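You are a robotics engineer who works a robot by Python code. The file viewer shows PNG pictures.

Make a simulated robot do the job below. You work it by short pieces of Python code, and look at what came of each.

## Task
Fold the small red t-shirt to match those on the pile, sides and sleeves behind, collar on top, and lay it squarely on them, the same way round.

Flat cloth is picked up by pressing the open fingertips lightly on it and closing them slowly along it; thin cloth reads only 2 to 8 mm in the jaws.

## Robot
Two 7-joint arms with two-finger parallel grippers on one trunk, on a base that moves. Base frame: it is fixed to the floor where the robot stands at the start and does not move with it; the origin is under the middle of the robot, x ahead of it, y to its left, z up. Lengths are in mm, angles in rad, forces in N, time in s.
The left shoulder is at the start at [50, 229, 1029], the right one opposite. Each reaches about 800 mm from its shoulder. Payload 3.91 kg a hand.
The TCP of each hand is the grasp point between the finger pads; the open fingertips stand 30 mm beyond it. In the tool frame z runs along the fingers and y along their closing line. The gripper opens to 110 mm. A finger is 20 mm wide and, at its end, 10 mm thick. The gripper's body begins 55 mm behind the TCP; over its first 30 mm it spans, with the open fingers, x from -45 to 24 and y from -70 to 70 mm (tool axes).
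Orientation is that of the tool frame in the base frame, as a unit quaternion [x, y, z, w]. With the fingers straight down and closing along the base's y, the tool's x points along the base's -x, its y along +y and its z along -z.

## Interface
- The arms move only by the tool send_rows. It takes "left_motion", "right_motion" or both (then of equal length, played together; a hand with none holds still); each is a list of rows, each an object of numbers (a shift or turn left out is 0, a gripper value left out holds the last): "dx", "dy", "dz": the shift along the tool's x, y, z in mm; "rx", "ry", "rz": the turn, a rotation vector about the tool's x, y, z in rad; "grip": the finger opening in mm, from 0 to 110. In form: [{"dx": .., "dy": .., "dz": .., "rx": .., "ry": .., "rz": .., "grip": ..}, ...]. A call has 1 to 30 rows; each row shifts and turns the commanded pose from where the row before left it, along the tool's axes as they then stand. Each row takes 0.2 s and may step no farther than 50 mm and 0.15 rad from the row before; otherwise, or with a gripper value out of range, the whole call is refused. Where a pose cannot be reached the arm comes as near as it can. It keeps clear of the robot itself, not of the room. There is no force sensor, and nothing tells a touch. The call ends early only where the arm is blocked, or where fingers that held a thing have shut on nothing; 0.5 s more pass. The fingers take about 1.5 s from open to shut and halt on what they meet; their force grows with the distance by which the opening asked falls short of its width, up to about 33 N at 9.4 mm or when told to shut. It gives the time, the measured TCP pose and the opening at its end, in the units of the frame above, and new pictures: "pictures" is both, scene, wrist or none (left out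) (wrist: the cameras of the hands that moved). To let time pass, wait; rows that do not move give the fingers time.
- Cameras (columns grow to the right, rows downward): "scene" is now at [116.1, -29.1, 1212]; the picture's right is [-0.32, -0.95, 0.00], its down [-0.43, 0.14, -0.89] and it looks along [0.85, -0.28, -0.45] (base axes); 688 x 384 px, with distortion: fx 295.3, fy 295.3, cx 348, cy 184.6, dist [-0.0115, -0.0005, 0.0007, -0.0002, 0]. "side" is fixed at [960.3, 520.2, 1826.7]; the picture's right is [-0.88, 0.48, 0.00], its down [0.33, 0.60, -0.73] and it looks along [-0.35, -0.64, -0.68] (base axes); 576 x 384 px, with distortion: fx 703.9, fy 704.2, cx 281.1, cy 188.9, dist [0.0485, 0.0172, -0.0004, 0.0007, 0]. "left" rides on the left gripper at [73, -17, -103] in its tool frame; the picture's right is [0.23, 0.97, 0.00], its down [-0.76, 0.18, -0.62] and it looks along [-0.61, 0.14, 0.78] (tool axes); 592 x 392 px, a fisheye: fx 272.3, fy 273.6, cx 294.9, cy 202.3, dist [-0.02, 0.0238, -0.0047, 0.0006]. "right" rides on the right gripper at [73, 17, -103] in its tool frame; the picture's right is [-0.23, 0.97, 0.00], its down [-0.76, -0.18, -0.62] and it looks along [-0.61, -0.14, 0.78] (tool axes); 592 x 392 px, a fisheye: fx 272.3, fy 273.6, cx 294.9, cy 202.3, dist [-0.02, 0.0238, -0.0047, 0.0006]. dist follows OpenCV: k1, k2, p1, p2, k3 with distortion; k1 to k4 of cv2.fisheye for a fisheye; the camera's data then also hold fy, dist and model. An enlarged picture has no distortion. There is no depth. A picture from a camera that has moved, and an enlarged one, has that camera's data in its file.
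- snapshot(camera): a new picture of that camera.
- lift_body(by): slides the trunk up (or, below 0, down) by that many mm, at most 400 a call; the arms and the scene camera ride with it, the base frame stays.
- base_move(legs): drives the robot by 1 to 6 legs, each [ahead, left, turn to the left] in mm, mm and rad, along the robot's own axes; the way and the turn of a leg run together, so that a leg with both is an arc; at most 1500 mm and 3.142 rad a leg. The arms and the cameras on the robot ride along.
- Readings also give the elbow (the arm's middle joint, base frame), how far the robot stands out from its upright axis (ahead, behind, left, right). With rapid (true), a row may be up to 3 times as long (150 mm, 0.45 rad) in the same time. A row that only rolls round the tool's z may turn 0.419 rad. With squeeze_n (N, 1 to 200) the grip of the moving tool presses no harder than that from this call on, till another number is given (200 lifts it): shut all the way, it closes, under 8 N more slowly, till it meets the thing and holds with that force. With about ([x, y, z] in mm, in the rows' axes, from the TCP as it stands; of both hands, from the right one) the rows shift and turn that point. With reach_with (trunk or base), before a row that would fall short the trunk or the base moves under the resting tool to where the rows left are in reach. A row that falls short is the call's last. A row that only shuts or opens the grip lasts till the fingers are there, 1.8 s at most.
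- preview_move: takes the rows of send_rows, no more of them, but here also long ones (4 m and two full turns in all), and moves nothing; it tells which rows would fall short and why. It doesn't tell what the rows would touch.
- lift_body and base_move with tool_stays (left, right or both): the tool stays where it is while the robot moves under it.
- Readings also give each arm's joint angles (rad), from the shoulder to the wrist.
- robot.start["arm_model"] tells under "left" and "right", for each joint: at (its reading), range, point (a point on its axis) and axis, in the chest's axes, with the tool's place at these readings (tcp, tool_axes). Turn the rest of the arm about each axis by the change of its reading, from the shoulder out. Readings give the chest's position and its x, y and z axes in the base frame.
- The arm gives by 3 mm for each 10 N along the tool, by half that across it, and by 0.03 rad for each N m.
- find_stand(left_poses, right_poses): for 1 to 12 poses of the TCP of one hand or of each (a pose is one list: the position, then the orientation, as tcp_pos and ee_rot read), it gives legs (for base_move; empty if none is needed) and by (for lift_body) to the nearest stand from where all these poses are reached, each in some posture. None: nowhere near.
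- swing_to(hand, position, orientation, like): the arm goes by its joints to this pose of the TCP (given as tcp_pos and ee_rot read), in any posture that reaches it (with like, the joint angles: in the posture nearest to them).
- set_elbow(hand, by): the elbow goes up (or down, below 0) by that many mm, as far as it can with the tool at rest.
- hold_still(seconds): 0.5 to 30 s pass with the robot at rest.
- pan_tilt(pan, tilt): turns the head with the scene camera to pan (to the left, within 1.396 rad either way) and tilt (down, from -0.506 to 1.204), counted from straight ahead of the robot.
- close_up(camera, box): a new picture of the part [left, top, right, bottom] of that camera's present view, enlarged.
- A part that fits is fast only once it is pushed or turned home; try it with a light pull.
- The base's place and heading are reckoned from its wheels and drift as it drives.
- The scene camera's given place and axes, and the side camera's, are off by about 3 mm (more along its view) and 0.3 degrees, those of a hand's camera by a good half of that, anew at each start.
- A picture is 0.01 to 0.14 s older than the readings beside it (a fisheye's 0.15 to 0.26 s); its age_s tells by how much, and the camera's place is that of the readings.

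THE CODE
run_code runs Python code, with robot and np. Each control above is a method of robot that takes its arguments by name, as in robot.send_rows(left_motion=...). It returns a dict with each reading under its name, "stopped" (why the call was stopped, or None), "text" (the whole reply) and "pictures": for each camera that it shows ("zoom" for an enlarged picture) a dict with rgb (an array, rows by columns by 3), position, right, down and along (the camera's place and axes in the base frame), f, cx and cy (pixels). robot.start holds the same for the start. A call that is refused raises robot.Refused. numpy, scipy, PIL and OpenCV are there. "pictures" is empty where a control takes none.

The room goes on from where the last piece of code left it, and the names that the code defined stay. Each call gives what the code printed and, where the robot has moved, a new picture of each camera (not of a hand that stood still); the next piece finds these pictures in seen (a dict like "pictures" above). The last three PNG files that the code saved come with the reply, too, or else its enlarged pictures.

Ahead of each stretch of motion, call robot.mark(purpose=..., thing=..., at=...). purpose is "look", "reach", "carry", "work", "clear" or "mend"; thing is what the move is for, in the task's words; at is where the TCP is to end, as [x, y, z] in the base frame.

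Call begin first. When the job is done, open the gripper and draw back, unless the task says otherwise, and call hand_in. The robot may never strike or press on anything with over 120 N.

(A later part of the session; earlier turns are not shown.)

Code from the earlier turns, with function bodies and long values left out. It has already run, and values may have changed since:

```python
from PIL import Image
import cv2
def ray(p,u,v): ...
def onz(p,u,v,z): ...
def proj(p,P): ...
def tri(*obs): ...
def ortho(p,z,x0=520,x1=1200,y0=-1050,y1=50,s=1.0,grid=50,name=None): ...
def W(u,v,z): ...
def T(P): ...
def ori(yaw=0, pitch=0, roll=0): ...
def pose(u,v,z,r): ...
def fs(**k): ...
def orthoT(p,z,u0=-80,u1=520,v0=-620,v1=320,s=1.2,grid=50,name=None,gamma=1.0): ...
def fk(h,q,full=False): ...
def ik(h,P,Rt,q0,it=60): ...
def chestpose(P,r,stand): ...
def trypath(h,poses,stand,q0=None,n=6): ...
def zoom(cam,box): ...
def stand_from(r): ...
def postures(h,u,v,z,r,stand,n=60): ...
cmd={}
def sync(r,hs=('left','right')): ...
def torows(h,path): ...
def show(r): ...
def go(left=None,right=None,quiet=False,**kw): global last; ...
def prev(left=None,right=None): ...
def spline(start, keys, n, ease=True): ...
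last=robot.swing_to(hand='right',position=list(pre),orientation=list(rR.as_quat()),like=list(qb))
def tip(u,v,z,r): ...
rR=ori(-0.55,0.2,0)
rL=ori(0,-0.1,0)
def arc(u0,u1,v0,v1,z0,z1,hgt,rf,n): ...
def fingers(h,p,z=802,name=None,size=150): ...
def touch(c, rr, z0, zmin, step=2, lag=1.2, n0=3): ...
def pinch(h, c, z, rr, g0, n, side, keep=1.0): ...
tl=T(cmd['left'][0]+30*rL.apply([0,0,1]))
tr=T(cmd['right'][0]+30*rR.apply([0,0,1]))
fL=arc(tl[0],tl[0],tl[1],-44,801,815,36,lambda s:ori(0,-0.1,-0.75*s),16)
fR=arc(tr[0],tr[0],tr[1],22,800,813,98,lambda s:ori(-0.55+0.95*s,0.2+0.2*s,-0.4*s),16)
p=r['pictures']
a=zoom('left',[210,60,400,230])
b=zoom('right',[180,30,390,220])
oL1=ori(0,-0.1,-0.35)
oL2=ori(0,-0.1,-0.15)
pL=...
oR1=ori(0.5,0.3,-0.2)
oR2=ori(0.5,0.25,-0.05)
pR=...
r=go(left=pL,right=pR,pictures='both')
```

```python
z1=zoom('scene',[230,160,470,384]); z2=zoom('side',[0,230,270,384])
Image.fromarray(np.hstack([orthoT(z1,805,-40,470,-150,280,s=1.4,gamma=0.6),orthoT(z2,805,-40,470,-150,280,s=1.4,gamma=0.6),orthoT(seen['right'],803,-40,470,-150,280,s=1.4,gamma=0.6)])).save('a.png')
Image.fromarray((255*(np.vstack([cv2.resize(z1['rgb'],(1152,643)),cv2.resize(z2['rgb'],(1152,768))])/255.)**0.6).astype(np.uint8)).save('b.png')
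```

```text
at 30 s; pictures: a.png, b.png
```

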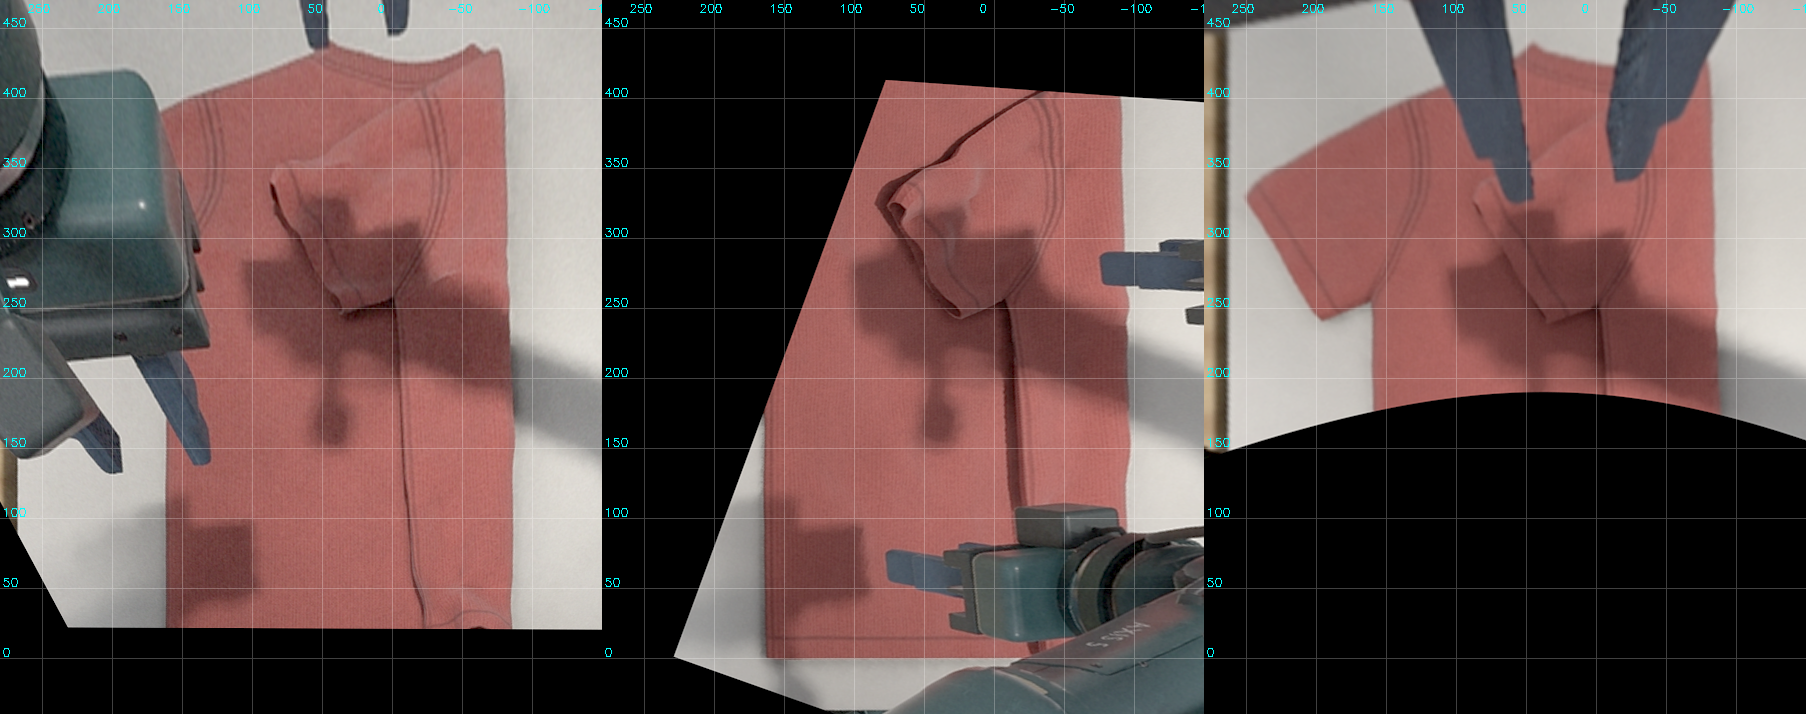

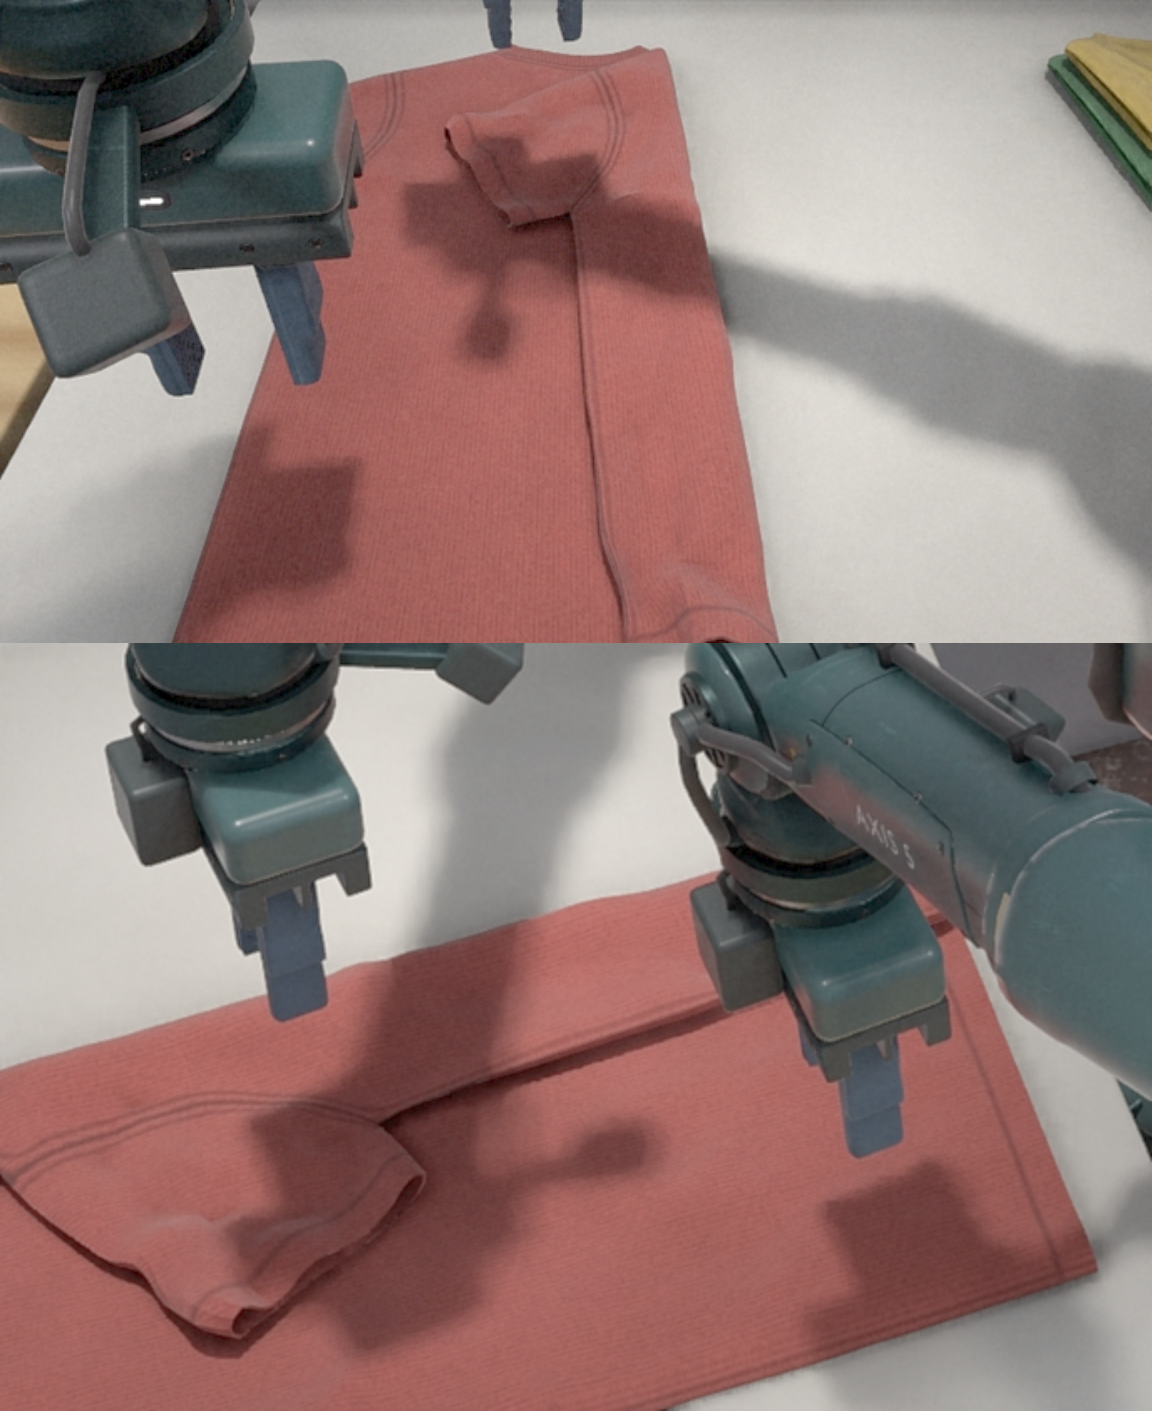

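```python
rL=ori(0.55,0.2,0); rR=ori(0,-0.1,0)
pL=spline(cmd['left'],[(0.45,tip(200,235,895,ori(0.35,0.1,0)),ori(0.35,0.1,0),36),(1,tip(315,219,822,rL),rL,36)],13)
pR=spline(cmd['right'],[(0.5,tip(110,40,905,ori(0.1,0,0)),ori(0.1,0,0),28),(1,tip(32,138,822,rR),rR,28)],13)
fR=arc(32,32,126,50,801,815,36,lambda s:ori(0,-0.1,0.75*s),14)
fL=arc(325,325,205,-16,800,816,98,lambda s:ori(0.55-0.95*s,0.2+0.2*s,0.4*s),14)
rp=prev(left=pL+fL,right=pR+fR)
if 'every row' in rp['text']:
    robot.mark(purpose='reach',thing='left sleeve and left hem corner of the small red t-shirt',at=list(tip(315,219,800,rL)))
    r=go(left=pL,right=pR,pictures='wrist')
    Image.fromarray(np.hstack([fingers('left',r['pictures']['left']),fingers('right',r['pictures']['right'])])).save('a.png')
```

```text
every row is in reach
left at [310.6 215.1 850.9] off [ 0.7 -0.8 -0.5] rot err 0.003 open 36.2 q [ 1.98  0.61 -2.15  1.59  1.71 -1.22  1.44] elb [  70.  393. 1125.]
right at [ 35.1 138.3 851.7] off [ 0.1  0.3 -0.2] rot err 0.003 open 27.4 q [ 1.79 -0.19 -1.69  1.69 -1.28  1.36 -1.31] elb [ 116. -151. 1091.]
t 33.3 stopped None chest [-2.2740e+02  2.0000e-01  1.0289e+03]
at 33 s; pictures: scene, right, left, side, a.png
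```

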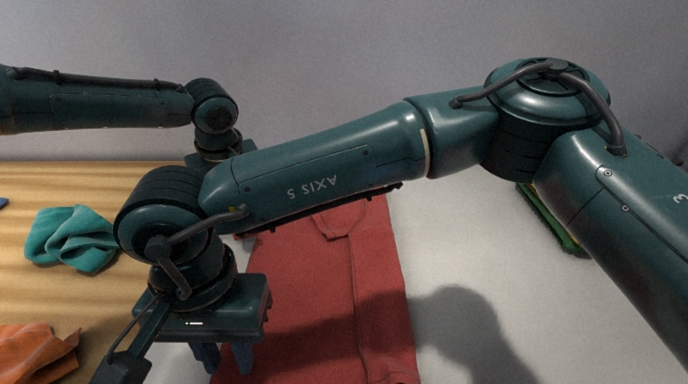

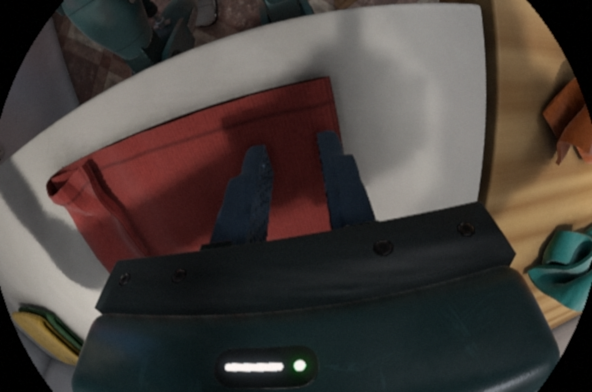

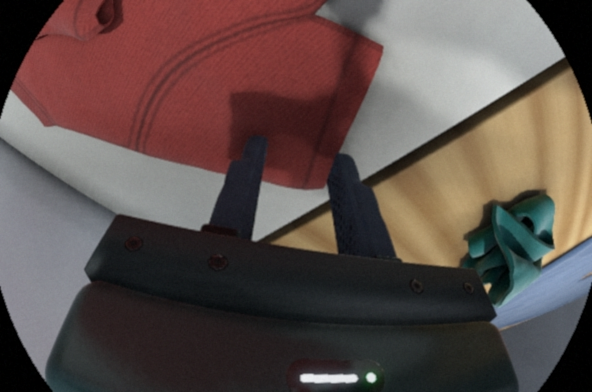

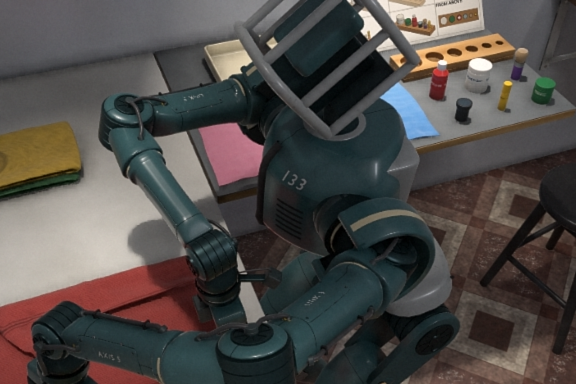

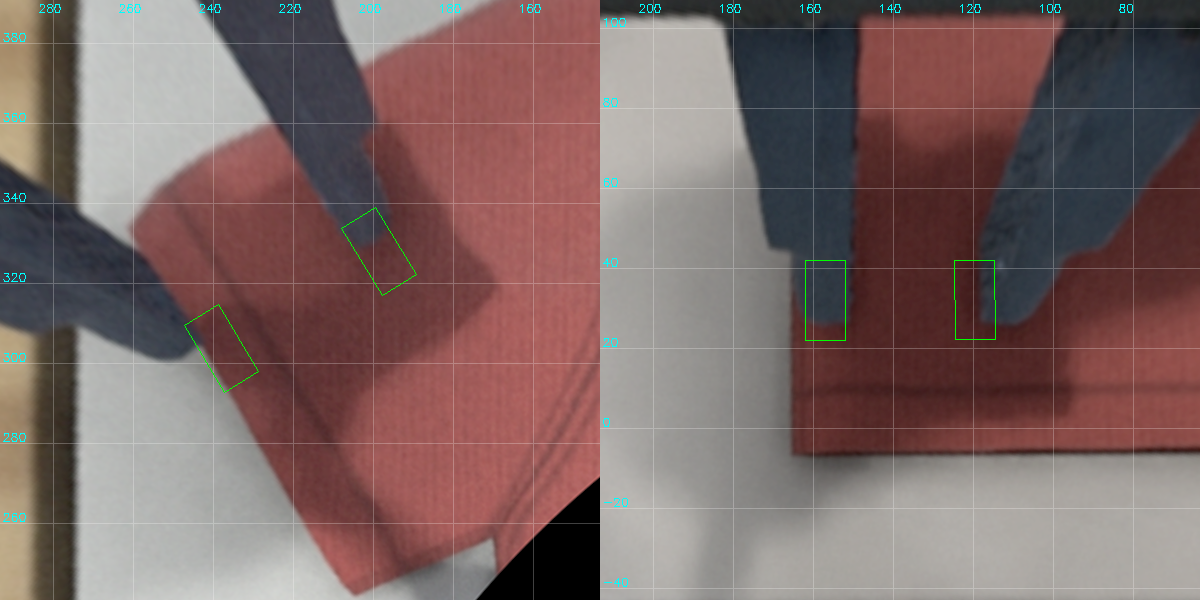

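```python
cL=np.array([314.5,220]); cR=np.array([22,146])
r=go(left=spline(cmd['left'],[(1,tip(*cL,799,rL),rL,None)],4),right=spline(cmd['right'],[(1,tip(*cR,798,rR),rR,None)],4))
```

```text
left at [309.5 215.8 830.9] off [ 0.1 -1.1  2.5] rot err 0.004 open 36.2 q [ 1.94  0.61 -2.16  1.59  1.67 -1.18  1.46] elb [  73.  393. 1115.]
right at [ 26.  146.1 829.4] off [1.  0.1 1.5] rot err 0.003 open 27.5 q [ 1.75 -0.23 -1.73  1.68 -1.31  1.33 -1.29] elb [ 115. -138. 1080.]
t 34.5 stopped None chest [-2.2800e+02  1.0000e-01  1.0295e+03]
at 35 s; pictures: scene, right, left, side
```

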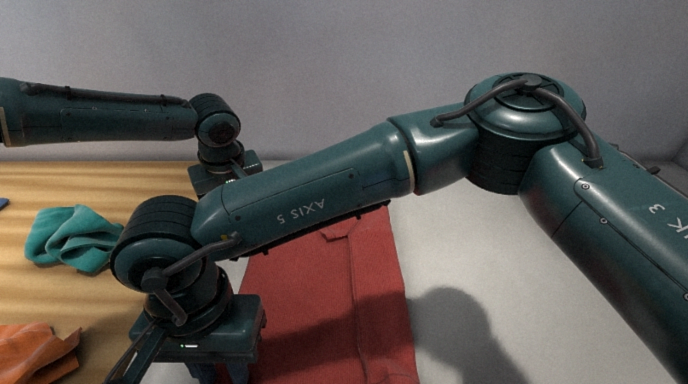

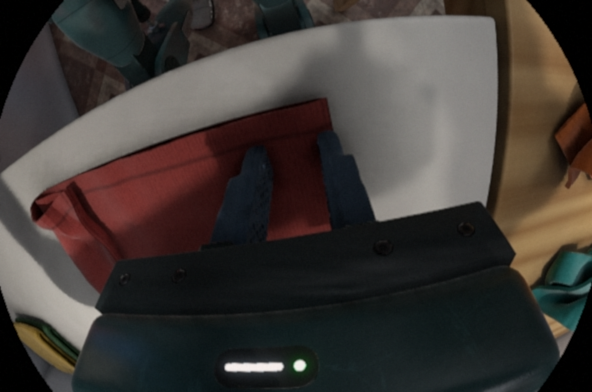

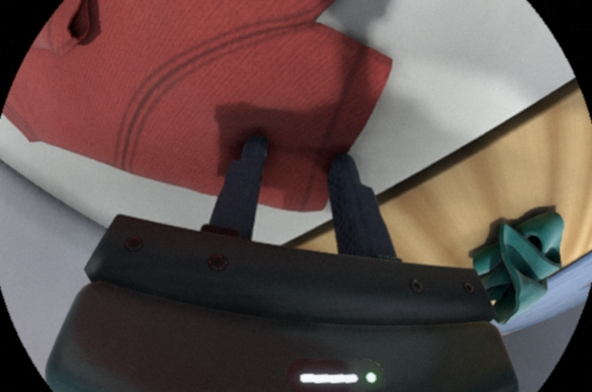

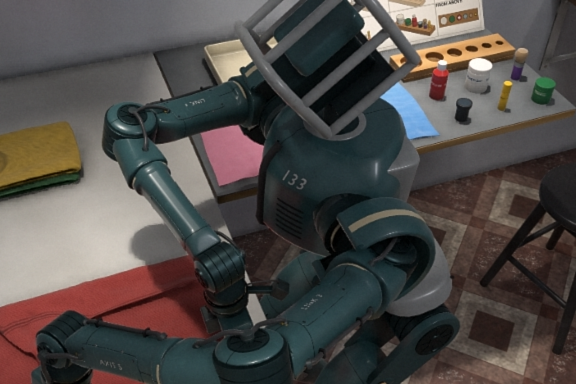

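```python
robot.mark(purpose='work',thing='fold the left side and sleeve of the small red t-shirt',at=list(tip(323,-14,817,rL)))
r=go(left=pinch('left',cL,799,rL,36,8,-1),right=pinch('right',cR,797.3,rR,28,8,-1))
if r['left_opening']>1.5 and r['right_opening']>1.5:
    tl=T(cmd['left'][0]+30*rL.apply([0,0,1])); tr=T(cmd['right'][0]+30*rR.apply([0,0,1])); print(tl,tr)
    fR=arc(tr[0],tr[0],tr[1],47,800,814,38,lambda s:ori(0,-0.1,0.75*s),16)
    fL=arc(tl[0],tl[0],tl[1],-14,801,820,98,lambda s:ori(0.55-0.95*s,0.2+0.2*s,0.4*s),16)
    r=go(left=fL,right=fR,pictures='both'); p=r['pictures']
    Image.fromarray(np.hstack([orthoT(p['left'],804,-40,460,-200,200,s=1.5,gamma=0.6),orthoT(p['right'],803,-40,460,-200,200,s=1.5,gamma=0.6),orthoT(p['scene'],804,-40,460,-200,200,s=1.5,gamma=0.6)])).save('a.png')
```

```text
left at [318.3 202.6 830.7] off [ 0.5 -0.6  2.3] rot err 0.003 open 5.3 q [ 1.94  0.56 -2.16  1.54  1.7  -1.18  1.45] elb [  82.  378. 1116.]
right at [ 25.3 135.2 829.4] off [0.3 1.2 2.2] rot err 0.007 open 3.8 q [ 1.77 -0.2  -1.74  1.73 -1.31  1.3  -1.27] elb [ 117. -150. 1086.]
t 41.8 stopped None chest [-2.2800e+02  2.0000e-01  1.0295e+03]
[322.9 206.4 799. ] [ 22.  134.  797.3]
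left at [308.1 -21.2 845.2] off [-0.3 -0.6 -0.3] rot err 0.005 open 3.5 q [ 1.95 -0.07 -2.13  1.41  1.5  -1.23  1.17] elb [ 114.  191. 1132.]
right at [ 24.7  26.9 835. ] off [ 0.5  0.3 -0.8] rot err 0.003 open 3.6 q [ 1.52  0.63 -1.77  2.4  -1.87  0.7  -1.26] elb [  82. -397. 1013.]
t 45.4 stopped None chest [-2.2740e+02  3.0000e-01  1.0292e+03]
at 46 s; pictures: scene, right, left, side, a.png
```

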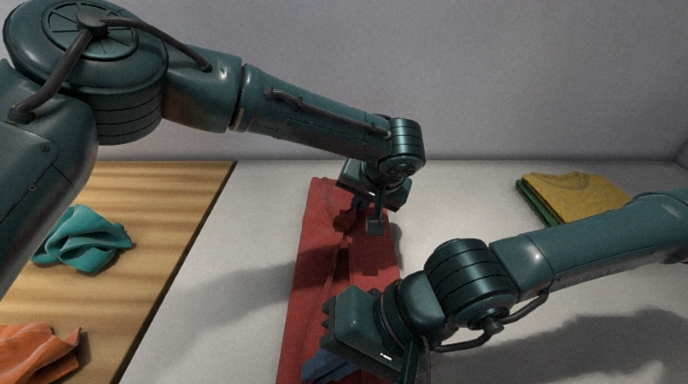

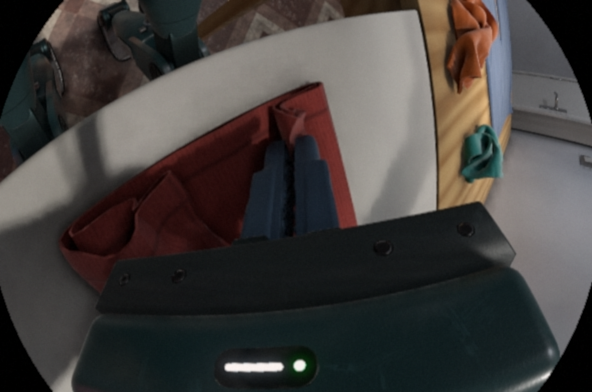

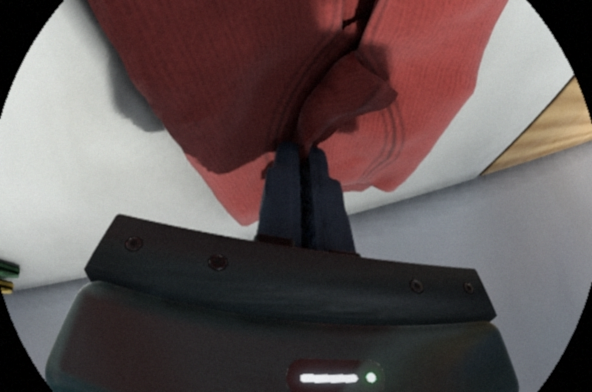

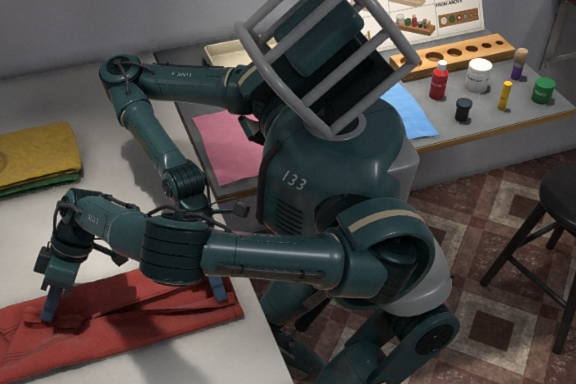

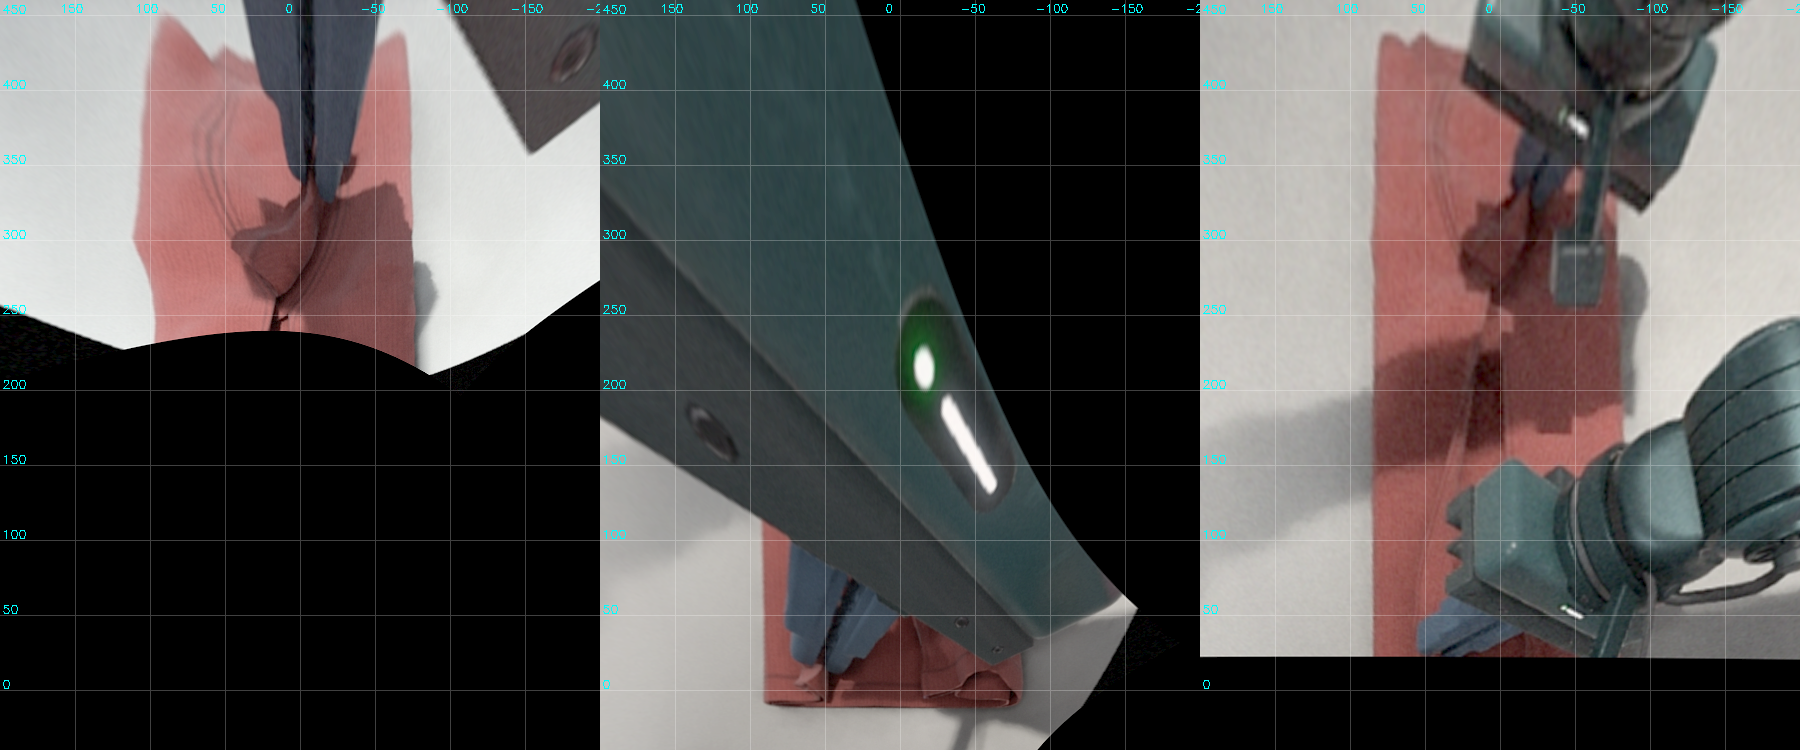

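```python
robot.mark(purpose='clear',thing='left side and sleeve of the small red t-shirt',at=list(W(280,90,940)))
oR1=ori(0,-0.1,0.35); oR2=ori(0,-0.1,0.15)
pR=spline(cmd['right'],[(0.25,tip(22,41,817,oR1),oR1,16),(0.5,tip(22,12,816,oR2),oR2,22),(0.65,tip(26,-12,830,oR2),oR2,26),(1,tip(110,-150,905,ori(0,0,0)),ori(0,0,0),36)],16,ease=False)
oL1=ori(-0.5,0.3,0.2); oL2=ori(-0.5,0.25,0.05)
pL=spline(cmd['left'],[(0.25,tip(319,-22,823,oL1),oL1,18),(0.5,tip(302,-52,821,oL2),oL2,24),(0.65,tip(294,-64,836,oL2),oL2,26),(1,tip(300,70,925,ori(-0.1,0.2,0)),ori(-0.1,0.2,0),30)],16,ease=False)
rp=prev(left=pL,right=pR)
if 'every row' in rp['text']:
    r=go(left=pL,right=pR,pictures='both')
    z1=zoom('scene',[230,160,470,384]); z2=zoom('side',[0,230,270,384])
    Image.fromarray(np.hstack([orthoT(z1,808,-40,470,-150,150,s=1.6,gamma=0.6),orthoT(z2,808,-40,470,-150,150,s=1.6,gamma=0.6),orthoT(r['pictures']['left'],808,-40,470,-150,150,s=1.6,gamma=0.6),orthoT(r['pictures']['right'],806,-40,470,-150,150,s=1.6,gamma=0.6)])).save('a.png')
    Image.fromarray((255*(np.vstack([cv2.resize(z1['rgb'],(1152,643)),cv2.resize(z2['rgb'],(1152,768))])/255.)**0.6).astype(np.uint8)).save('b.png')
```

```text
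every row is in reach
left at [293.8  69.6 954.1] off [-0.3 -1.  -0.3] rot err 0.007 open 30.4 q [ 2.06  0.37 -1.9   1.5   1.87 -1.35  0.96] elb [  88.  323. 1161.]
right at [ 110.7 -148.7  934.4] off [ 0.7  1.3 -0.6] rot err 0.003 open 36.2 q [ 2.    0.8  -1.69  2.19 -1.22  1.56 -1.78] elb [  31. -439. 1121.]
t 50.0 stopped None chest [-2.2740e+02  5.0000e-01  1.0287e+03]
at 50 s; pictures: scene, right, left, side, a.png, b.png
```

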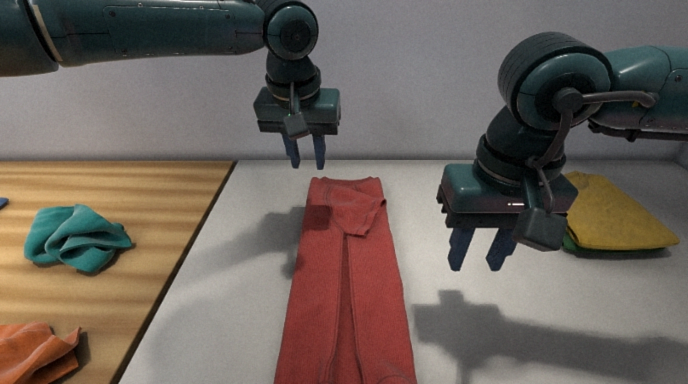

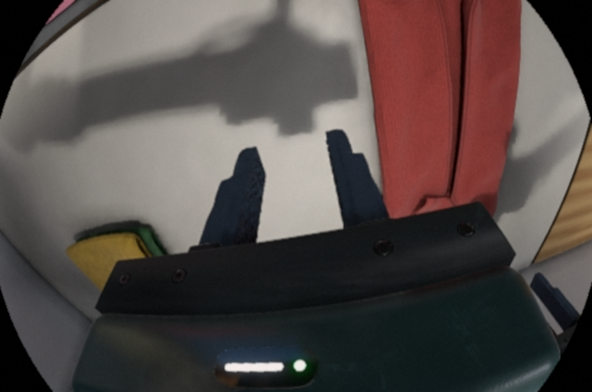

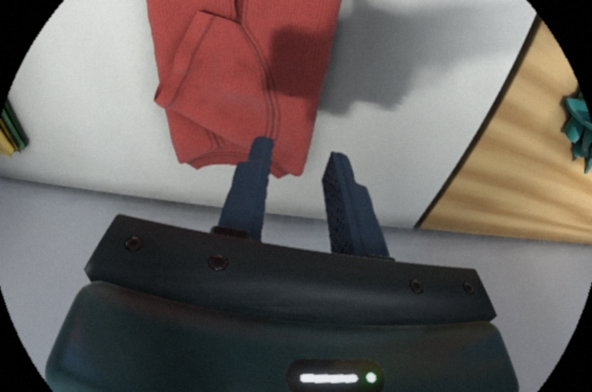

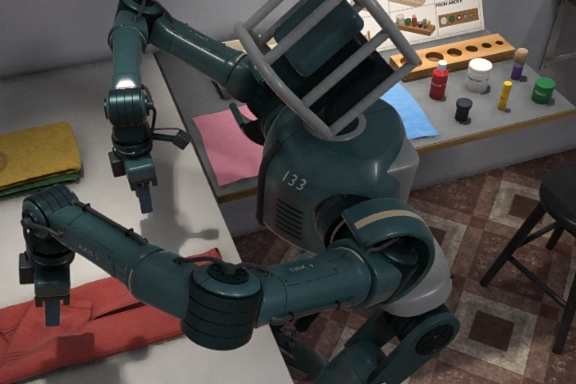

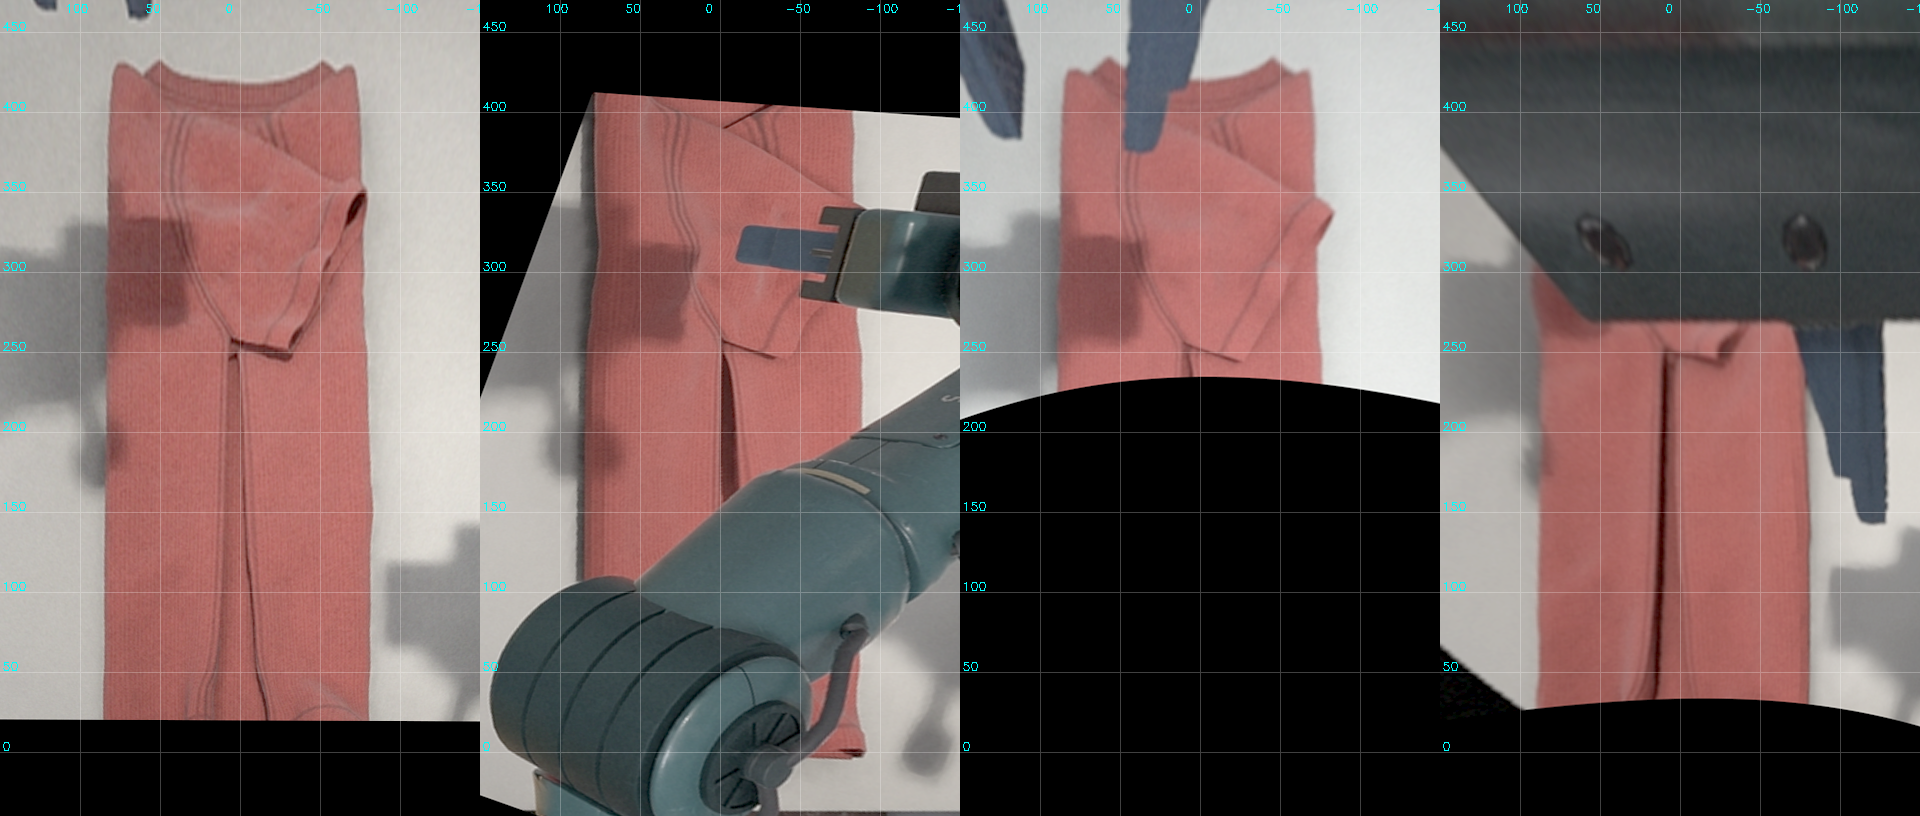

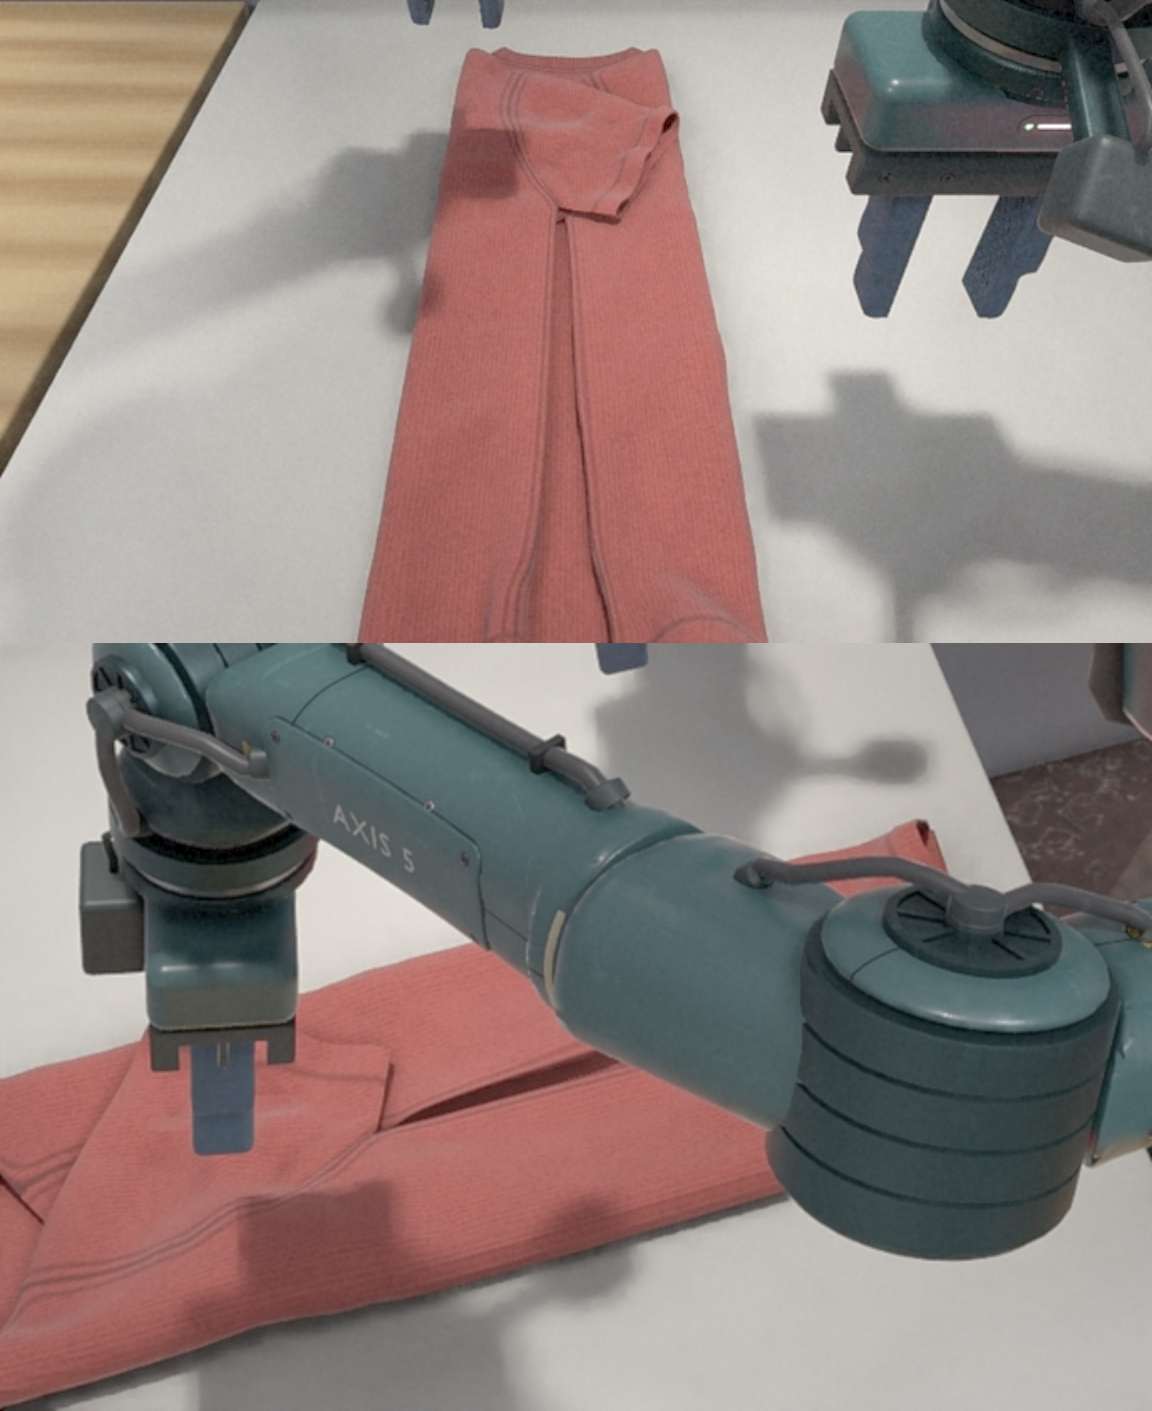

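```python
def edgepose(u,vin,s,g,zt,roll,pitch=-0.1):
    # s=+1 left hand (outer finger on +v); inner finger face at vin, outer fingertip corner at height zt
    r=ori(0,pitch,-s*roll)
    a=r.apply([0,-s*g/2,30]); b=r.apply([0,s*(g/2+10),30])
    P=W(u,vin,0)-a; P[2]=zt-b[2]
    return P,r,g
PL=edgepose(14,52,1,38,822,0.13); PR=edgepose(10,-48,-1,38,820,0.13)
pL=spline(cmd['left'],[(0.6,tip(90,95,895,PL[1]),PL[1],38),(1,*PL)],13)
pR=spline(cmd['right'],[(0.6,tip(45,-110,875,PR[1]),PR[1],38),(1,*PR)],13)
def closing(u,vin,s,g0,zt,n,gend=7):
    out=[]
    for i in range(1,n+1):
        g=g0*(1-i/n); ge=max(g,gend)
        P,r,_=edgepose(u,vin,s,ge,zt,np.arcsin(6/(ge+10))); out.append((P,r,g))
    return out
cl=closing(14,52,1,38,798,4); cr=closing(10,-48,-1,38,797,4)
fL=arc(14,378,56,56,801,822,165,lambda s:ori(0,-0.1+0.4*s,-0.36),12)
fR=arc(10,374,-52,-52,800,820,165,lambda s:ori(0,-0.1+0.4*s,0.36),12)
rp=prev(left=pL+cl+fL,right=pR+cr+fR)
```

```text
every row is in reach
at 50 s; pictures: scene, side
```

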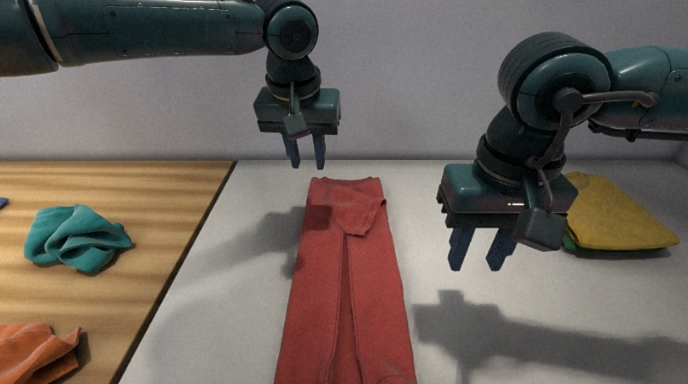

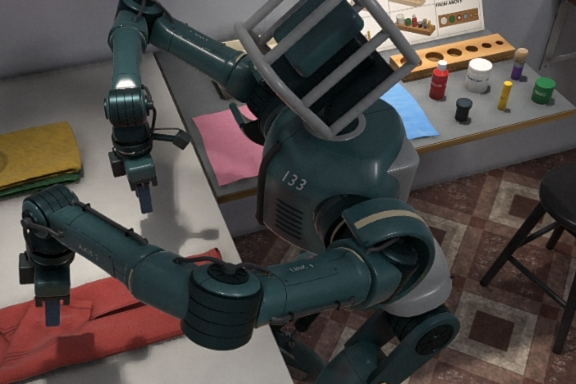

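```python
robot.mark(purpose='reach',thing='hem corners of the small red t-shirt',at=list(PL[0]))
r=go(left=pL,right=pR,pictures='wrist')
Image.fromarray(np.hstack([fingers('left',r['pictures']['left'],z=803),fingers('right',r['pictures']['right'],z=802)])).save('a.png')
```

```text
left at [ 16.4  74.5 855.1] off [-0.3 -0.2 -0.2] rot err 0.004 open 36.2 q [ 2.06  0.56 -1.97  2.44  1.85 -1.03  1.72] elb [  67.  378. 1152.]
right at [ 12.9 -69.7 852.5] off [ 0.2  1.  -0.8] rot err 0.003 open 36.2 q [ 1.83  0.59 -1.76  2.43 -1.4   1.23 -1.35] elb [  82. -386. 1095.]
t 53.1 stopped None chest [-2.274e+02  5.000e-01  1.030e+03]
at 53 s; pictures: scene, right, left, side, a.png
```

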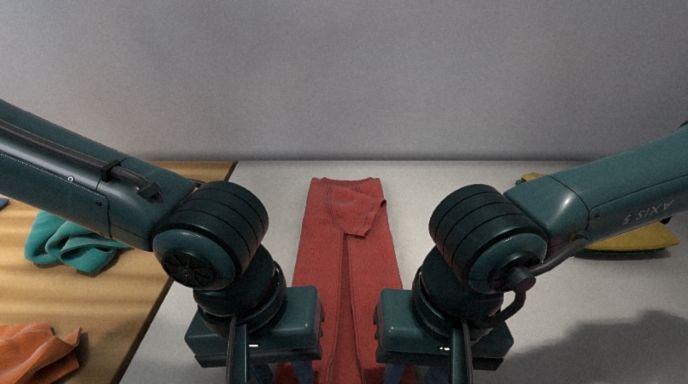

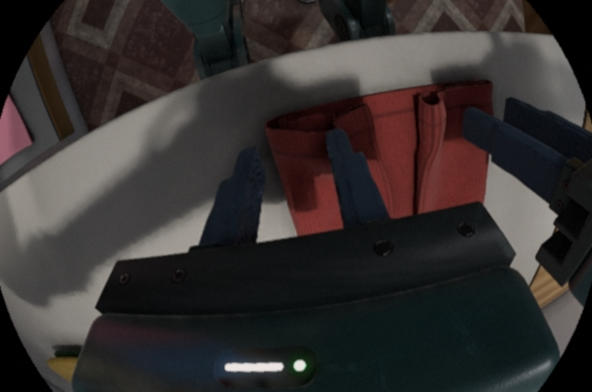

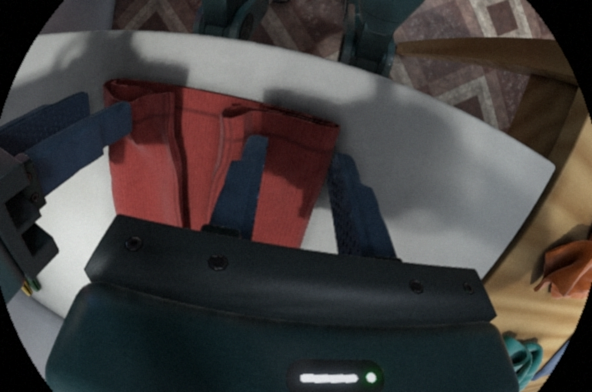

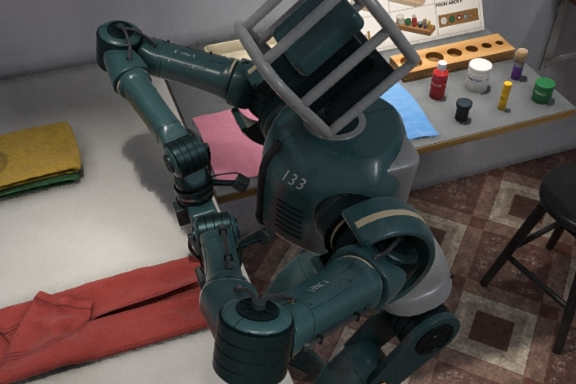

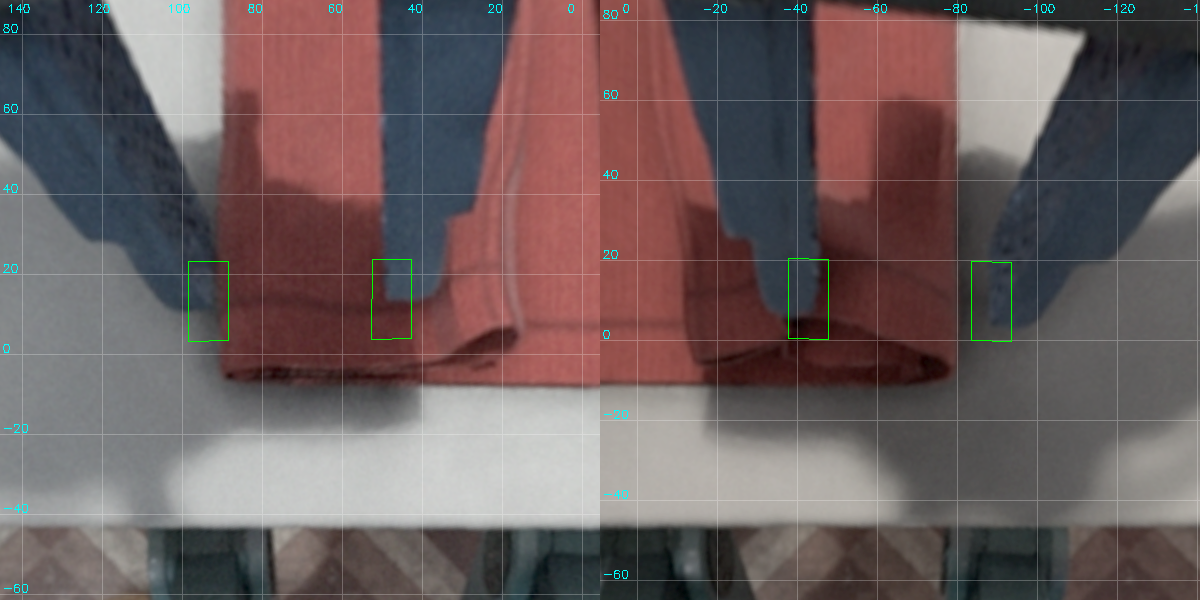

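```python
def touch2(f,z0,zmin,step=1.5,lag=1.5,n0=4):
    z=dict(z0); done={h:False for h in f}
    r=go(**{h:spline(cmd[h],[(1,*f[h](z[h]))],n0) for h in f},quiet=True)
    act=list(f)
    while True:
        for h in act:
            off=r[h+'_tcp_pos'][2]-cmd[h][0][2]; print(h,z[h],'off %.1f'%off)
            if off>lag or z[h]<=zmin or r['stopped']: done[h]=True
        act=[h for h in f if not done[h]]
        if not act: break
        for h in act: z[h]-=step
        r=go(**{h:[f[h](z[h])] for h in act},quiet=True)
    return z
zz=touch2({'left':lambda z:edgepose(13,55,1,36,z,0.13)[:2]+(None,),'right':lambda z:edgepose(10,-46,-1,36,z,0.13)[:2]+(None,)},{'left':797,'right':795.5},789)
show(last)
a=zoom('left',[200,80,400,230]); b=zoom('right',[200,70,400,220])
Image.fromarray((255*(np.hstack([a['rgb'],b['rgb']])/255.)**0.6).astype(np.uint8)).save('a.png')
```

```text
left 797 off 2.6
right 795.5 off 2.7
left at [ 16.3  76.5 832.8] off [ 0.6 -0.2  2.6] rot err 0.005 open 36.2 q [ 2.04  0.54 -2.04  2.44  1.76 -0.98  1.75] elb [  74.  372. 1145.]
right at [ 13.6 -66.5 831.4] off [0.9 1.2 2.7] rot err 0.005 open 36.4 q [ 1.78  0.56 -1.81  2.42 -1.48  1.21 -1.32] elb [  89. -379. 1083.]
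t 54.3 stopped None chest [-2.2790e+02  4.0000e-01  1.0296e+03]
at 54 s; pictures: scene, right, left, side, a.png
```

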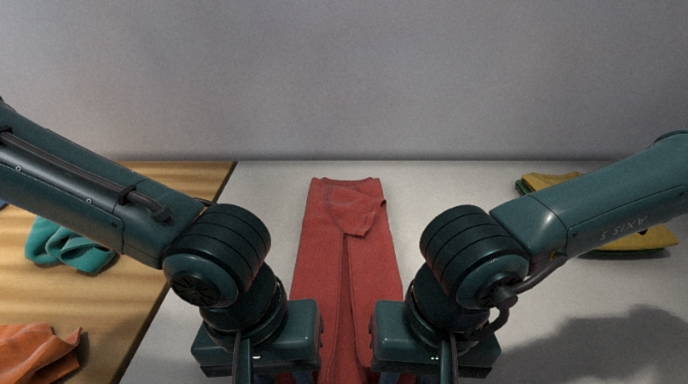

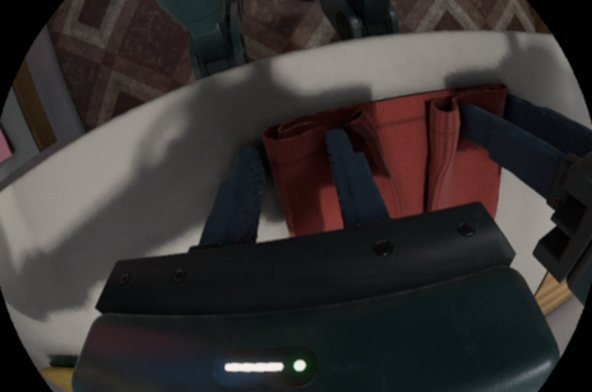

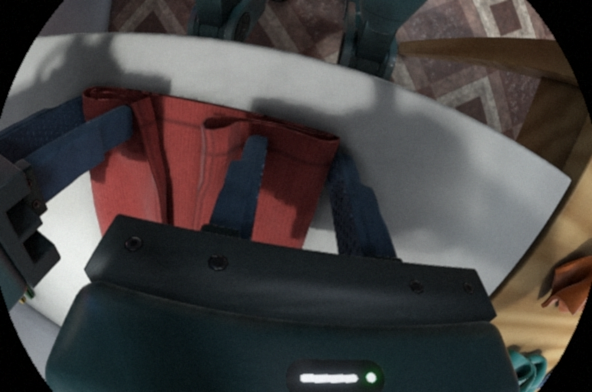

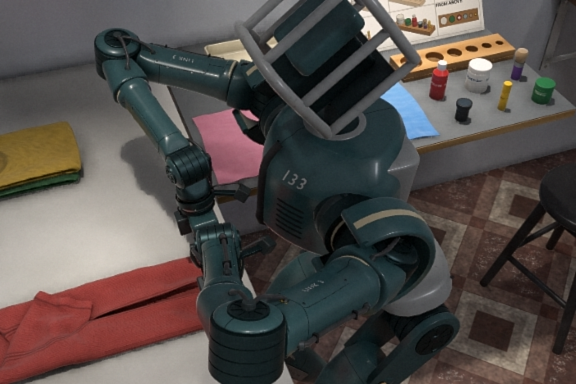

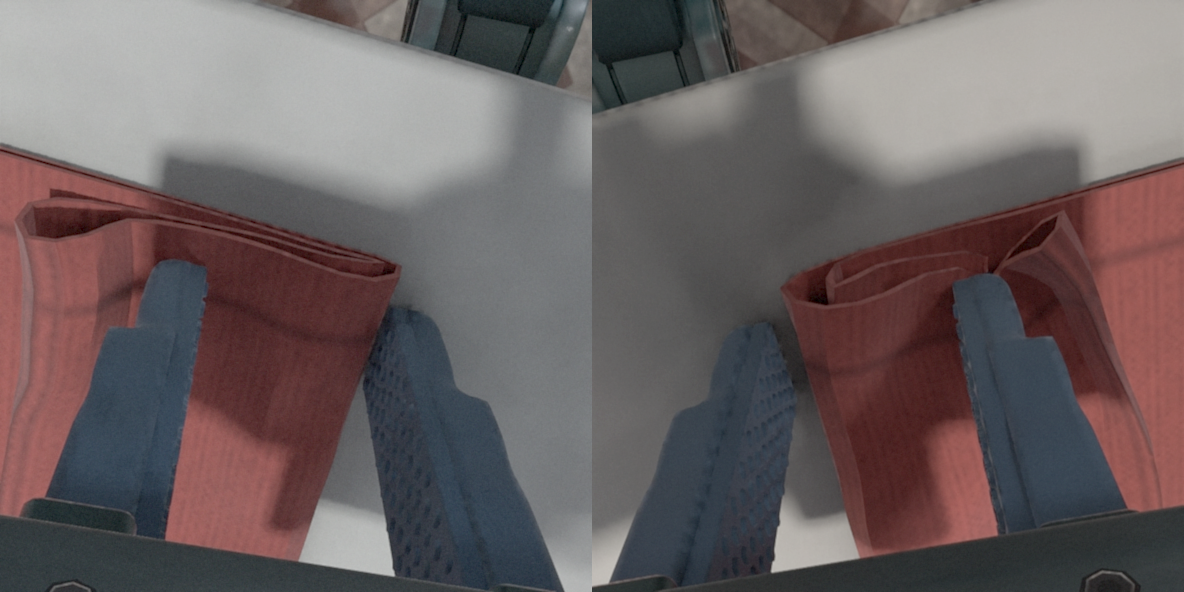

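```python
def closing(u,vin,s,g0,zt,n,gend=5,diff=2.5):
    out=[]
    for i in range(0,n+1):
        g=g0*(1-i/n); ge=max(g,gend)
        P,r,_=edgepose(u,vin,s,ge,zt,np.arcsin(diff/(ge+10))); out.append((P,r,g if i else None))
    return out+[(out[-1][0],out[-1][1],0.)]*2
robot.mark(purpose='work',thing='fold the hem of the small red t-shirt up to its shoulders',at=list(W(375,58,850)))
cl=closing(13,55,1,36,797.3,9); cr=closing(10,-46,-1,36,795.9,9)
r=go(left=cl,right=cr,pictures='wrist')
a=zoom('left',[200,80,400,230]); b=zoom('right',[200,70,400,220])
Image.fromarray((255*(np.hstack([a['rgb'],b['rgb']])/255.)**0.6).astype(np.uint8)).save('a.png')
```

```text
left at [ 16.1  62.6 831.4] off [0.2 0.1 2.6] rot err 0.010 open 7.6 q [ 2.01  0.52 -2.02  2.43  1.73 -0.95  1.78] elb [  79.  366. 1141.]
right at [ 13.3 -52.2 830.5] off [0.4 1.3 3.1] rot err 0.005 open 6.0 q [ 1.78  0.54 -1.81  2.41 -1.5   1.16 -1.3 ] elb [  93. -371. 1081.]
t 61.6 stopped None chest [-2.2800e+02  5.0000e-01  1.0296e+03]
at 62 s; pictures: scene, right, left, side, a.png
```

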